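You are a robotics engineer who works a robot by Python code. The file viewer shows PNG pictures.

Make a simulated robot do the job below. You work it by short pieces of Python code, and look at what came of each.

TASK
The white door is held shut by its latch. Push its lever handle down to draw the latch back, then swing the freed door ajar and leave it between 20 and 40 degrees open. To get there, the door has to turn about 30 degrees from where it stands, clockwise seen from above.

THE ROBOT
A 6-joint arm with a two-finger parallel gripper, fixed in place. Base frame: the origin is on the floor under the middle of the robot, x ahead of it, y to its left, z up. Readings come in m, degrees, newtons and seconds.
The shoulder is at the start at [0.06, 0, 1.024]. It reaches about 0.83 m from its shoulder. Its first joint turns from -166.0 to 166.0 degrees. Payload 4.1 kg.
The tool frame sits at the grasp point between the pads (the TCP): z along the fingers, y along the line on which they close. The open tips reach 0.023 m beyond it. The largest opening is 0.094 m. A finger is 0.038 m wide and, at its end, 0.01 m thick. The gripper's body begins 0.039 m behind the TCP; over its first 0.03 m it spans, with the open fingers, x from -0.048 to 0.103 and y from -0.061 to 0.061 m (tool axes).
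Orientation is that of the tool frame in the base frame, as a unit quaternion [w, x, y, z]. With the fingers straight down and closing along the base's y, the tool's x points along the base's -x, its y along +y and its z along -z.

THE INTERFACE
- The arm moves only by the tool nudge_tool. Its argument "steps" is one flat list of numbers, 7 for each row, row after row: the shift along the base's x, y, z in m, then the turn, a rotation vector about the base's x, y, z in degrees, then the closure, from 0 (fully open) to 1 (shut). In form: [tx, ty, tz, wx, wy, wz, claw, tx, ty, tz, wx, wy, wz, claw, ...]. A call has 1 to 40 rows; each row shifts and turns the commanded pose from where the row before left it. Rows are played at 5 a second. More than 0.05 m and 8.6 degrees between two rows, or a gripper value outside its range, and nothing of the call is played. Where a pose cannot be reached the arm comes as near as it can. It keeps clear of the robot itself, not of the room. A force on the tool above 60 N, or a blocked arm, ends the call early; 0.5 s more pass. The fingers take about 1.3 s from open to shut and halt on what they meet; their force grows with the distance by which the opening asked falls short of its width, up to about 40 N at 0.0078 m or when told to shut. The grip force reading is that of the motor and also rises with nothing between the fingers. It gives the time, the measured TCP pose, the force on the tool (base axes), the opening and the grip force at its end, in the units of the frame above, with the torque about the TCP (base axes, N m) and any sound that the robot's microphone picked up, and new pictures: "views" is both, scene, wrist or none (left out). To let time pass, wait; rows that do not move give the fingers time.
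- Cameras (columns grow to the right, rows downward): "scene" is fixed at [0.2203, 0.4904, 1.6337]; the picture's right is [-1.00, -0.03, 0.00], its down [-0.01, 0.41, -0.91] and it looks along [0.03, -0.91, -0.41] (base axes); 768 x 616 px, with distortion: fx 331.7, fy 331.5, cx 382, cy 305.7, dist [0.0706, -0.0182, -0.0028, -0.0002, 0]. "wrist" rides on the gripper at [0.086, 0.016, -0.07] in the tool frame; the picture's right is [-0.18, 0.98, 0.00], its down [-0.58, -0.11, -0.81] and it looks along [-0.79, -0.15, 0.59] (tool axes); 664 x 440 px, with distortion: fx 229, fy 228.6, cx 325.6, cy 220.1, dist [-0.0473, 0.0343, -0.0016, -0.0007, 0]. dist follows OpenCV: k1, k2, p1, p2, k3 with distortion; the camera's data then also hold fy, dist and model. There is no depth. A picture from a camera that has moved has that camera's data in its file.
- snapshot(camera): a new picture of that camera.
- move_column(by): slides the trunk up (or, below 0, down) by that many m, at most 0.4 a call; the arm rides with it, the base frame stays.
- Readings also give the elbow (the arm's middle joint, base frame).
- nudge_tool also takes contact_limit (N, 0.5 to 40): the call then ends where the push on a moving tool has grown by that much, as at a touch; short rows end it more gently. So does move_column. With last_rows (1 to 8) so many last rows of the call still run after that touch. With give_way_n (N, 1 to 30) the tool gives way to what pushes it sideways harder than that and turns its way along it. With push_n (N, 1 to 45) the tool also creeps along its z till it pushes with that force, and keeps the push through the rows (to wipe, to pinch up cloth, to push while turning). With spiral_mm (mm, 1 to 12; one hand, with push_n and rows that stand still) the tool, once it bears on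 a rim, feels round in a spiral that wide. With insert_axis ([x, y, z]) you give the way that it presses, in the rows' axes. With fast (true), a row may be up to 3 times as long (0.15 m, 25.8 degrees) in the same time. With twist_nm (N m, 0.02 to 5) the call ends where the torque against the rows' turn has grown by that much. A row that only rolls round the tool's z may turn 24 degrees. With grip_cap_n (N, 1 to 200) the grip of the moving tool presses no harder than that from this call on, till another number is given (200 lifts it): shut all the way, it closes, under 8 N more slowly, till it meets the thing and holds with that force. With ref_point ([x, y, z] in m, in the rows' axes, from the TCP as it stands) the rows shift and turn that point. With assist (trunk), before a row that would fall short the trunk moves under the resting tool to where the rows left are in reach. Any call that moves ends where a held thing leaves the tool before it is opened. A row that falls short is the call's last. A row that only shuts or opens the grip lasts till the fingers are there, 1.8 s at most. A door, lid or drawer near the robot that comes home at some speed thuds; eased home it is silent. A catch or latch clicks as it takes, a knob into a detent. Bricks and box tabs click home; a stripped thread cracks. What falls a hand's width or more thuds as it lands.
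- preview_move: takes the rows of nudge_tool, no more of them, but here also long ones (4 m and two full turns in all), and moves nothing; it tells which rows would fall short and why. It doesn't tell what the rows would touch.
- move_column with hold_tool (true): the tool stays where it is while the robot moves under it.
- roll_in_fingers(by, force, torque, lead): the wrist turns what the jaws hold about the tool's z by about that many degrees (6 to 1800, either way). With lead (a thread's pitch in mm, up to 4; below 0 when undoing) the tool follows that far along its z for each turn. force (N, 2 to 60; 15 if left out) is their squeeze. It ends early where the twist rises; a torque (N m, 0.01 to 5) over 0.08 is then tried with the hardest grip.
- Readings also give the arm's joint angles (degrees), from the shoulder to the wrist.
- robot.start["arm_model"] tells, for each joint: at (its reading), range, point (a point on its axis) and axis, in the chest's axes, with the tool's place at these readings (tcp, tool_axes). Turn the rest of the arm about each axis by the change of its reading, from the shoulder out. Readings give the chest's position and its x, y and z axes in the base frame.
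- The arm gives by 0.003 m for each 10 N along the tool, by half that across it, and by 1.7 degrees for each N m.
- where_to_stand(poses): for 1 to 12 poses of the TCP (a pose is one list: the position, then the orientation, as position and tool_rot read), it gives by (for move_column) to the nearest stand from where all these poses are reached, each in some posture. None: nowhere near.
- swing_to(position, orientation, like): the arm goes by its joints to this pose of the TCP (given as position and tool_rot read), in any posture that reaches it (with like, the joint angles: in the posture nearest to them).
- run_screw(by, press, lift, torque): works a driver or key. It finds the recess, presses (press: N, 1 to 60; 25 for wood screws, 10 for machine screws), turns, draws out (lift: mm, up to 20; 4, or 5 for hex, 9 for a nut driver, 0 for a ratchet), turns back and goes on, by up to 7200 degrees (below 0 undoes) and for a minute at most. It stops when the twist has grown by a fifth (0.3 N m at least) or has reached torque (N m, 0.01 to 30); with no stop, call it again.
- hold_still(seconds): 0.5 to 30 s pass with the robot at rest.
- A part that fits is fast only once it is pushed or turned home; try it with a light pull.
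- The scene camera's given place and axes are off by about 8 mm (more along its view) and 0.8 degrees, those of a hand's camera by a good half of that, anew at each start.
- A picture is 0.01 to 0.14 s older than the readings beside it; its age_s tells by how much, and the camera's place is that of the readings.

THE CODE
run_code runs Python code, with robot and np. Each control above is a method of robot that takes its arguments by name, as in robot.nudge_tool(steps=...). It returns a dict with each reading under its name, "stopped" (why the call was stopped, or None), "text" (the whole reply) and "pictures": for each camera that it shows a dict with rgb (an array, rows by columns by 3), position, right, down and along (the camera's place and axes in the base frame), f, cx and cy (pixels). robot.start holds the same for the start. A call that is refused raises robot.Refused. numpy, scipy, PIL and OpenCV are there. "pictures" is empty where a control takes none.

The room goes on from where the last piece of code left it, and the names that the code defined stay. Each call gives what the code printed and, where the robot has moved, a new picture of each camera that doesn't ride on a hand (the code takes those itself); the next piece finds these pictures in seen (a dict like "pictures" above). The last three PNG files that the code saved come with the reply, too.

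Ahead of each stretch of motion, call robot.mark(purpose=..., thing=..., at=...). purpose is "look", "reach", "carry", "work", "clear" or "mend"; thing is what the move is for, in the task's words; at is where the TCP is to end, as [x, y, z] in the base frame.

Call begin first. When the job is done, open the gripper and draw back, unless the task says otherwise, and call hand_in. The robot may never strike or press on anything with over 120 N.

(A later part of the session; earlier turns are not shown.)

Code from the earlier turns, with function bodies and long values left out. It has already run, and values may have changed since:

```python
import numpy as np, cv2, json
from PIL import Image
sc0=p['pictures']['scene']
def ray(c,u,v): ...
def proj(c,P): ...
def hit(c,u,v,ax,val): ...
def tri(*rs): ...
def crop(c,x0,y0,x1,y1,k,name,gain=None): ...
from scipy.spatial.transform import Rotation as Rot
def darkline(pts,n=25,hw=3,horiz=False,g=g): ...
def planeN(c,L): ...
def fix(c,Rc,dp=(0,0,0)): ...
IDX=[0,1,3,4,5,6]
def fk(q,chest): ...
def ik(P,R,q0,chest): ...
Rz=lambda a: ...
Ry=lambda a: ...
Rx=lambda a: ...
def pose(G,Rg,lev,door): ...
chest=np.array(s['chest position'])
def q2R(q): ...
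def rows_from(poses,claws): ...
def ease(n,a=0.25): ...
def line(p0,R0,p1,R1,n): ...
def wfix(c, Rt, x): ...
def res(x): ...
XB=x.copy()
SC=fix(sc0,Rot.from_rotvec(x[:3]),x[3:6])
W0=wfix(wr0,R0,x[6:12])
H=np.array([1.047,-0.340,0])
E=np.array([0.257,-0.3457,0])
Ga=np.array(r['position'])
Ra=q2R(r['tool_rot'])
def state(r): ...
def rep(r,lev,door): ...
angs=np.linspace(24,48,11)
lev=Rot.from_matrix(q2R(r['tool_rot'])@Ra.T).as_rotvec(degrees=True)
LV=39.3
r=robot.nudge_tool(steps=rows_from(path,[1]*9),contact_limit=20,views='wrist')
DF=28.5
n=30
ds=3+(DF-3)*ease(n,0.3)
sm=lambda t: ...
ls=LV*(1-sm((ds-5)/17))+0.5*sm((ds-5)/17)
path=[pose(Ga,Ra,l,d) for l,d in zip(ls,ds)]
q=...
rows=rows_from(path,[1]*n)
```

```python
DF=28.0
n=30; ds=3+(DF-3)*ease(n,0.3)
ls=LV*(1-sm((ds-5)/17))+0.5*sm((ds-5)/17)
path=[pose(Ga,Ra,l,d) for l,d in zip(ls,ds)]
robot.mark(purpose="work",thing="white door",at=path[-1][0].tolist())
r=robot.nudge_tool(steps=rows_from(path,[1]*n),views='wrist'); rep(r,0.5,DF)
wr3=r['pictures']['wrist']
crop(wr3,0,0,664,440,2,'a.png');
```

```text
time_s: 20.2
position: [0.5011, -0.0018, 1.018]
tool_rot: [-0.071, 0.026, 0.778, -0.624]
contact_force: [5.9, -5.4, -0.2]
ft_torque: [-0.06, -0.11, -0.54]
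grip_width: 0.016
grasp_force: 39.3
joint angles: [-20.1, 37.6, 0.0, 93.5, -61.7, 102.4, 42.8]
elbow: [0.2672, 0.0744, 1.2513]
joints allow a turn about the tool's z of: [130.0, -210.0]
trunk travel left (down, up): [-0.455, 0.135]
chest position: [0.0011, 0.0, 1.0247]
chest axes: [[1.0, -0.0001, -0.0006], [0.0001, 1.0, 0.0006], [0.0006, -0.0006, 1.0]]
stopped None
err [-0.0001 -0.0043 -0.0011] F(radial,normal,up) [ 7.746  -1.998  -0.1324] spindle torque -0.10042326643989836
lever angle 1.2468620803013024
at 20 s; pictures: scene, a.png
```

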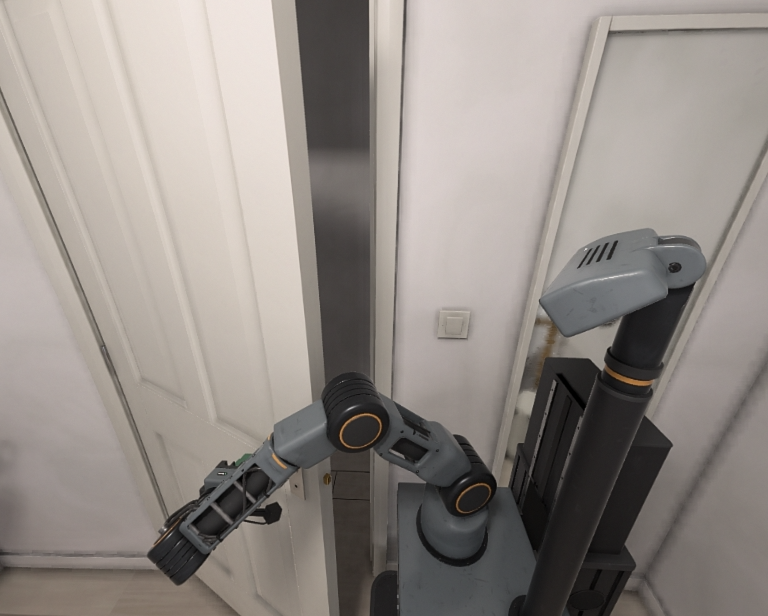

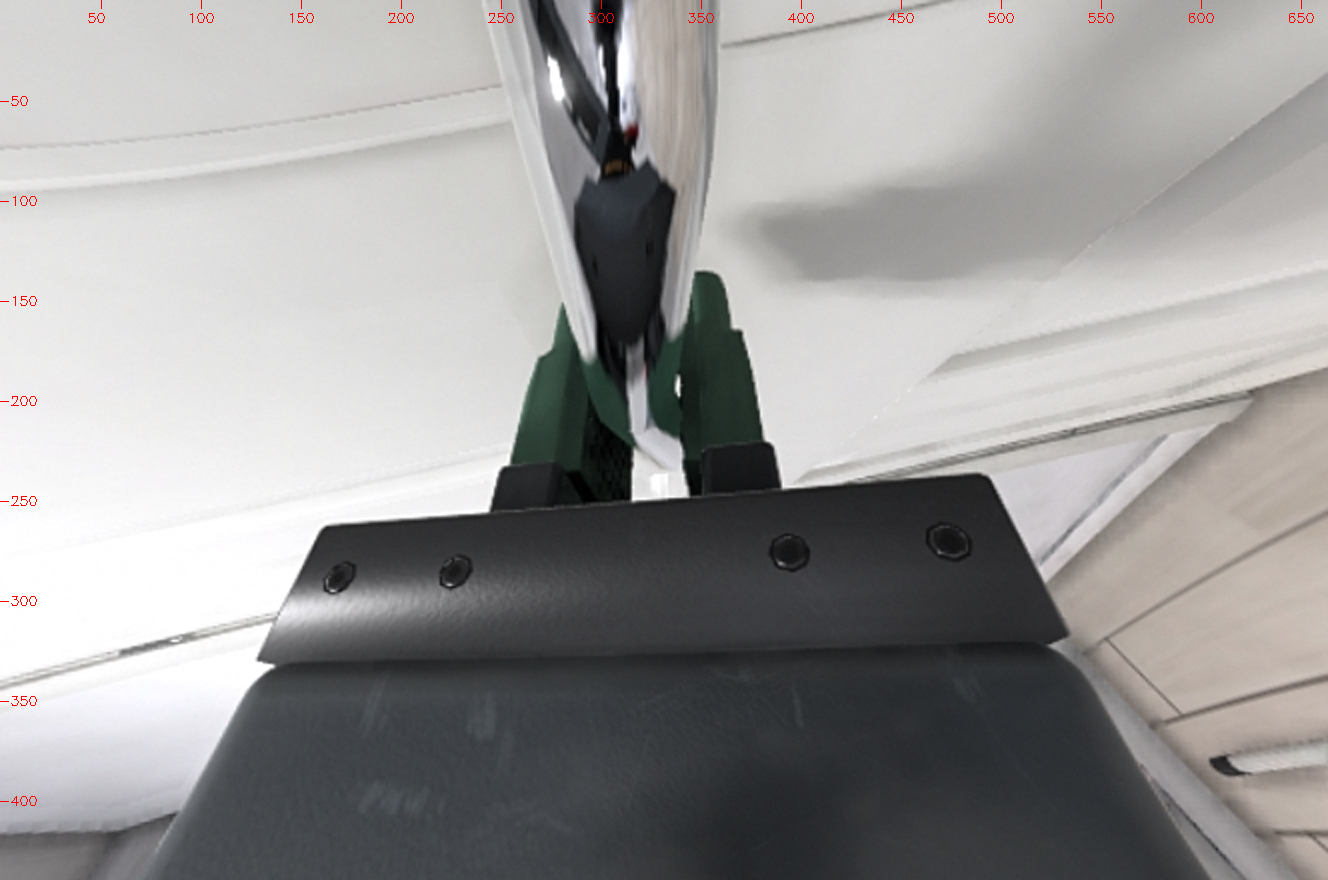

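```python
Pn=np.array(r['position']); Rn=q2R(r['tool_rot'])
Pe=Pn+np.array([-0.01,0.14,0.02]); Re=Rx(6)@Rn
path=line(Pn,Rn,Pe,Re,10)
q=np.array(r['joint angles'])
for p,R in path[::2]:
    q,e=ik(p,R,q,chest); print(q[IDX].round(0))
rows=[0,0,0,0,0,0,0.45]+rows_from(path,[.45,.45,.4,.3,.2,.1,0,0,0,0])
pv=robot.preview_move(steps=rows)['text']; print(pv)
if 'every row is in reach' in pv:
    robot.mark(purpose="clear",thing="lever handle of the white door",at=Pe.tolist())
    r=robot.nudge_tool(steps=rows,views='wrist'); print(r['text'],r['stopped'])
    wr4=r['pictures']['wrist']; crop(wr4,0,0,664,440,2,'a.png')
```

```text
[-20.  37.  94. -62. 102.  43.]
[-22.  38.  93. -60. 103.  43.]
[-25.  38.  89. -57. 106.  42.]
[-29.  40.  85. -54. 109.  41.]
[-32.  42.  80. -51. 112.  41.]
[-34.  43.  77. -50. 114.  40.]
every row is in reach
time_s: 24.3
position: [0.491, 0.1422, 1.0381]
tool_rot: [-0.07, 0.013, 0.81, -0.582]
contact_force: [-0.3, 0.7, 0.5]
ft_torque: [0.02, -0.01, 0.01]
grip_width: 0.0936
grasp_force: 0.0
joint angles: [-34.3, 42.5, 0.0, 77.2, -50.2, 113.4, 39.4]
elbow: [0.2527, 0.1343, 1.2281]
joints allow a turn about the tool's z of: [130.0, -210.0]
trunk travel left (down, up): [-0.454, 0.136]
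chest position: [0.0007, 0.0006, 1.0246]
chest axes: [[1.0, 0.0, -0.0001], [0.0, 1.0, -0.0001], [0.0001, 0.0001, 1.0]]
heard: thud None
at 24 s; pictures: scene, a.png
```

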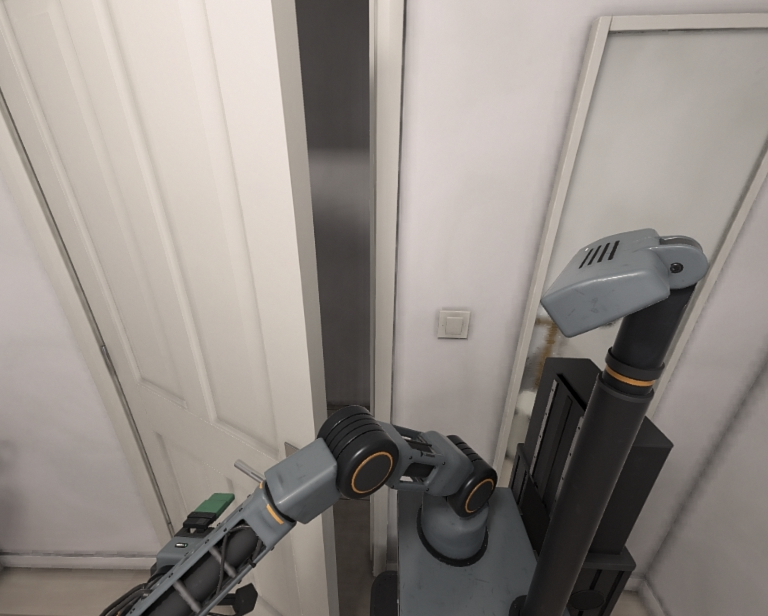

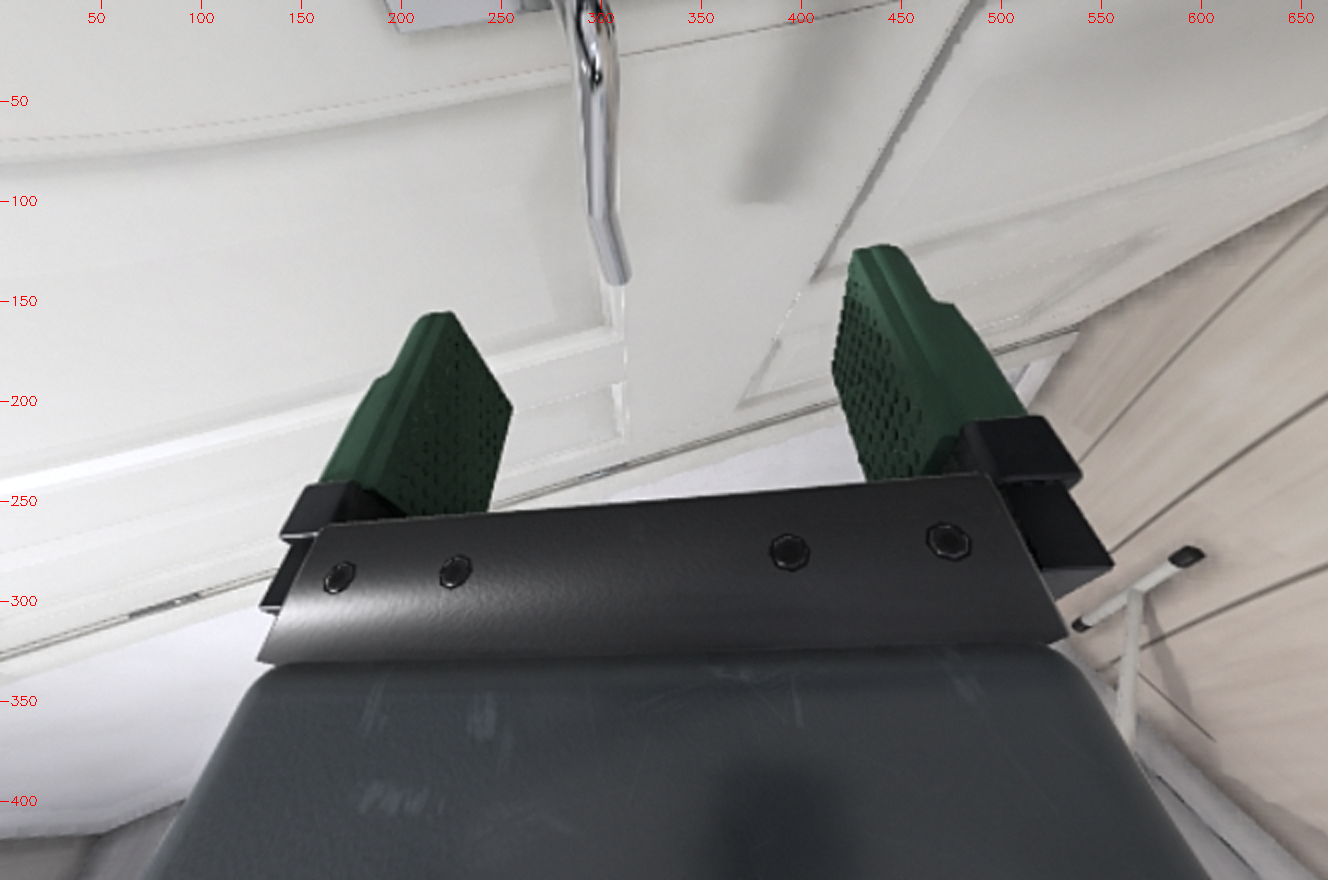

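```python
import time
a=seen['scene']; time.sleep(3)
b=robot.snapshot(camera='scene')['pictures']['scene']; w5=robot.snapshot(camera='wrist')['pictures']['wrist']
W5=wfix(w5,q2R(r['tool_rot']),XB[6:12])
from scipy.optimize import minimize_scalar
tip0=XB[12:15]
for nm,c,uv in (('scene',SC,(236,463)),('wrist',W5,(310,138))):
    m=minimize_scalar(lambda d:np.linalg.norm(proj(c,H+Rz(-d)@(tip0-H))[0]-uv),bounds=(15,35),method='bounded'); print(nm,'angle by lever tip',m.x,'px err',m.fun)
p1=hit(W5,540,161,2,.008); p2=hit(W5,662,93,2,.008); print('bottom edge angle',np.degrees(np.arctan2(p2[1]-p1[1],p1[0]-p2[0])))
print('board foot start',hit(W0,373,150,2,.01),hit(W0,373.5,191,2,.01),'now',hit(W5,599,275,2,.01),hit(W5,537,314,2,.01))
d1=np.abs(cv2.GaussianBlur(b['rgb'],(5,5),0).astype(int)-cv2.GaussianBlur(sc0['rgb'],(5,5),0)).max(2)
d2=np.abs(cv2.GaussianBlur(b['rgb'],(5,5),0).astype(int)-cv2.GaussianBlur(a['rgb'],(5,5),0)).max(2)
print('changed px since release',(d2>15).sum())
Image.fromarray(np.hstack([b['rgb'],np.dstack([np.clip(d1*4,0,255).astype(np.uint8)]*3)])).save('a.png')
```

```text
scene angle by lever tip 27.926410241813628 px err 0.7048085233423766
wrist angle by lever tip 27.937708506095245 px err 2.5735083193708346
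bottom edge angle 27.247764768827643
board foot start [1.3326 0.0597 0.01  ] [1.715  0.0566 0.01  ] now [1.3192 0.0652 0.01  ] [1.7223 0.0634 0.01  ]
changed px since release 0
at 24 s; pictures: a.png
```

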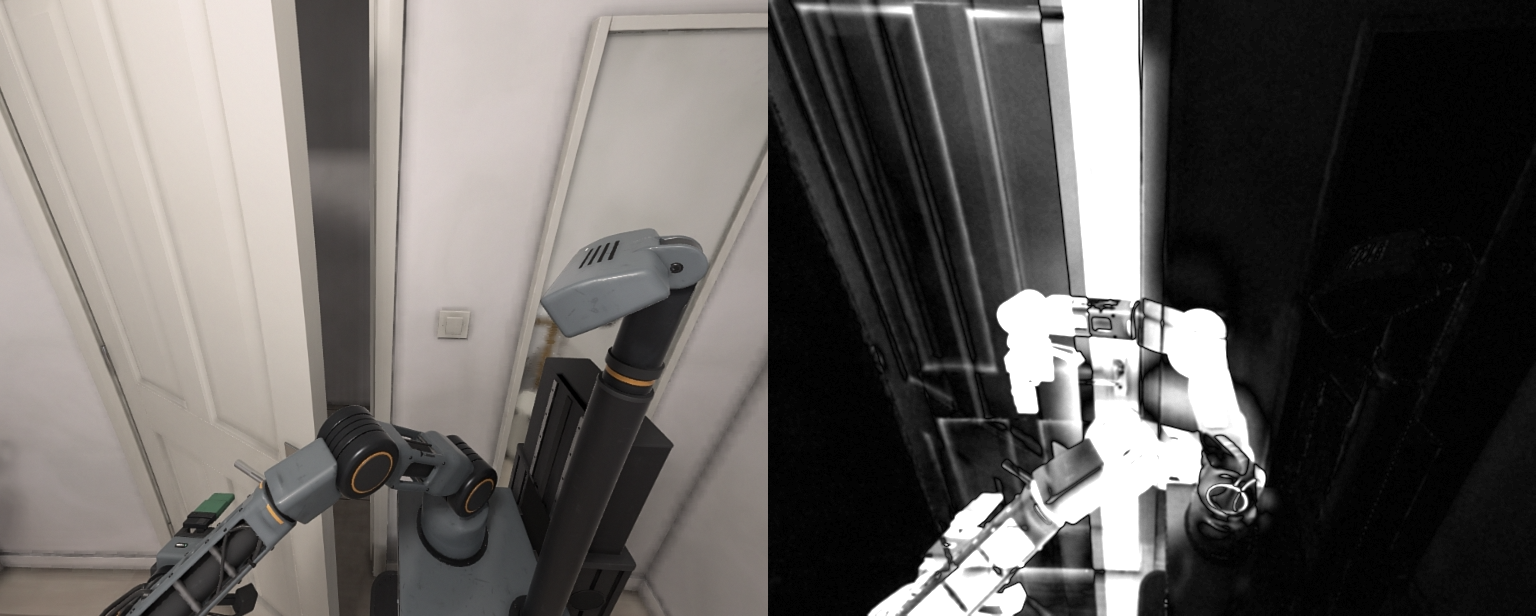

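Request:
hand_in()

```text
Handed in.
```

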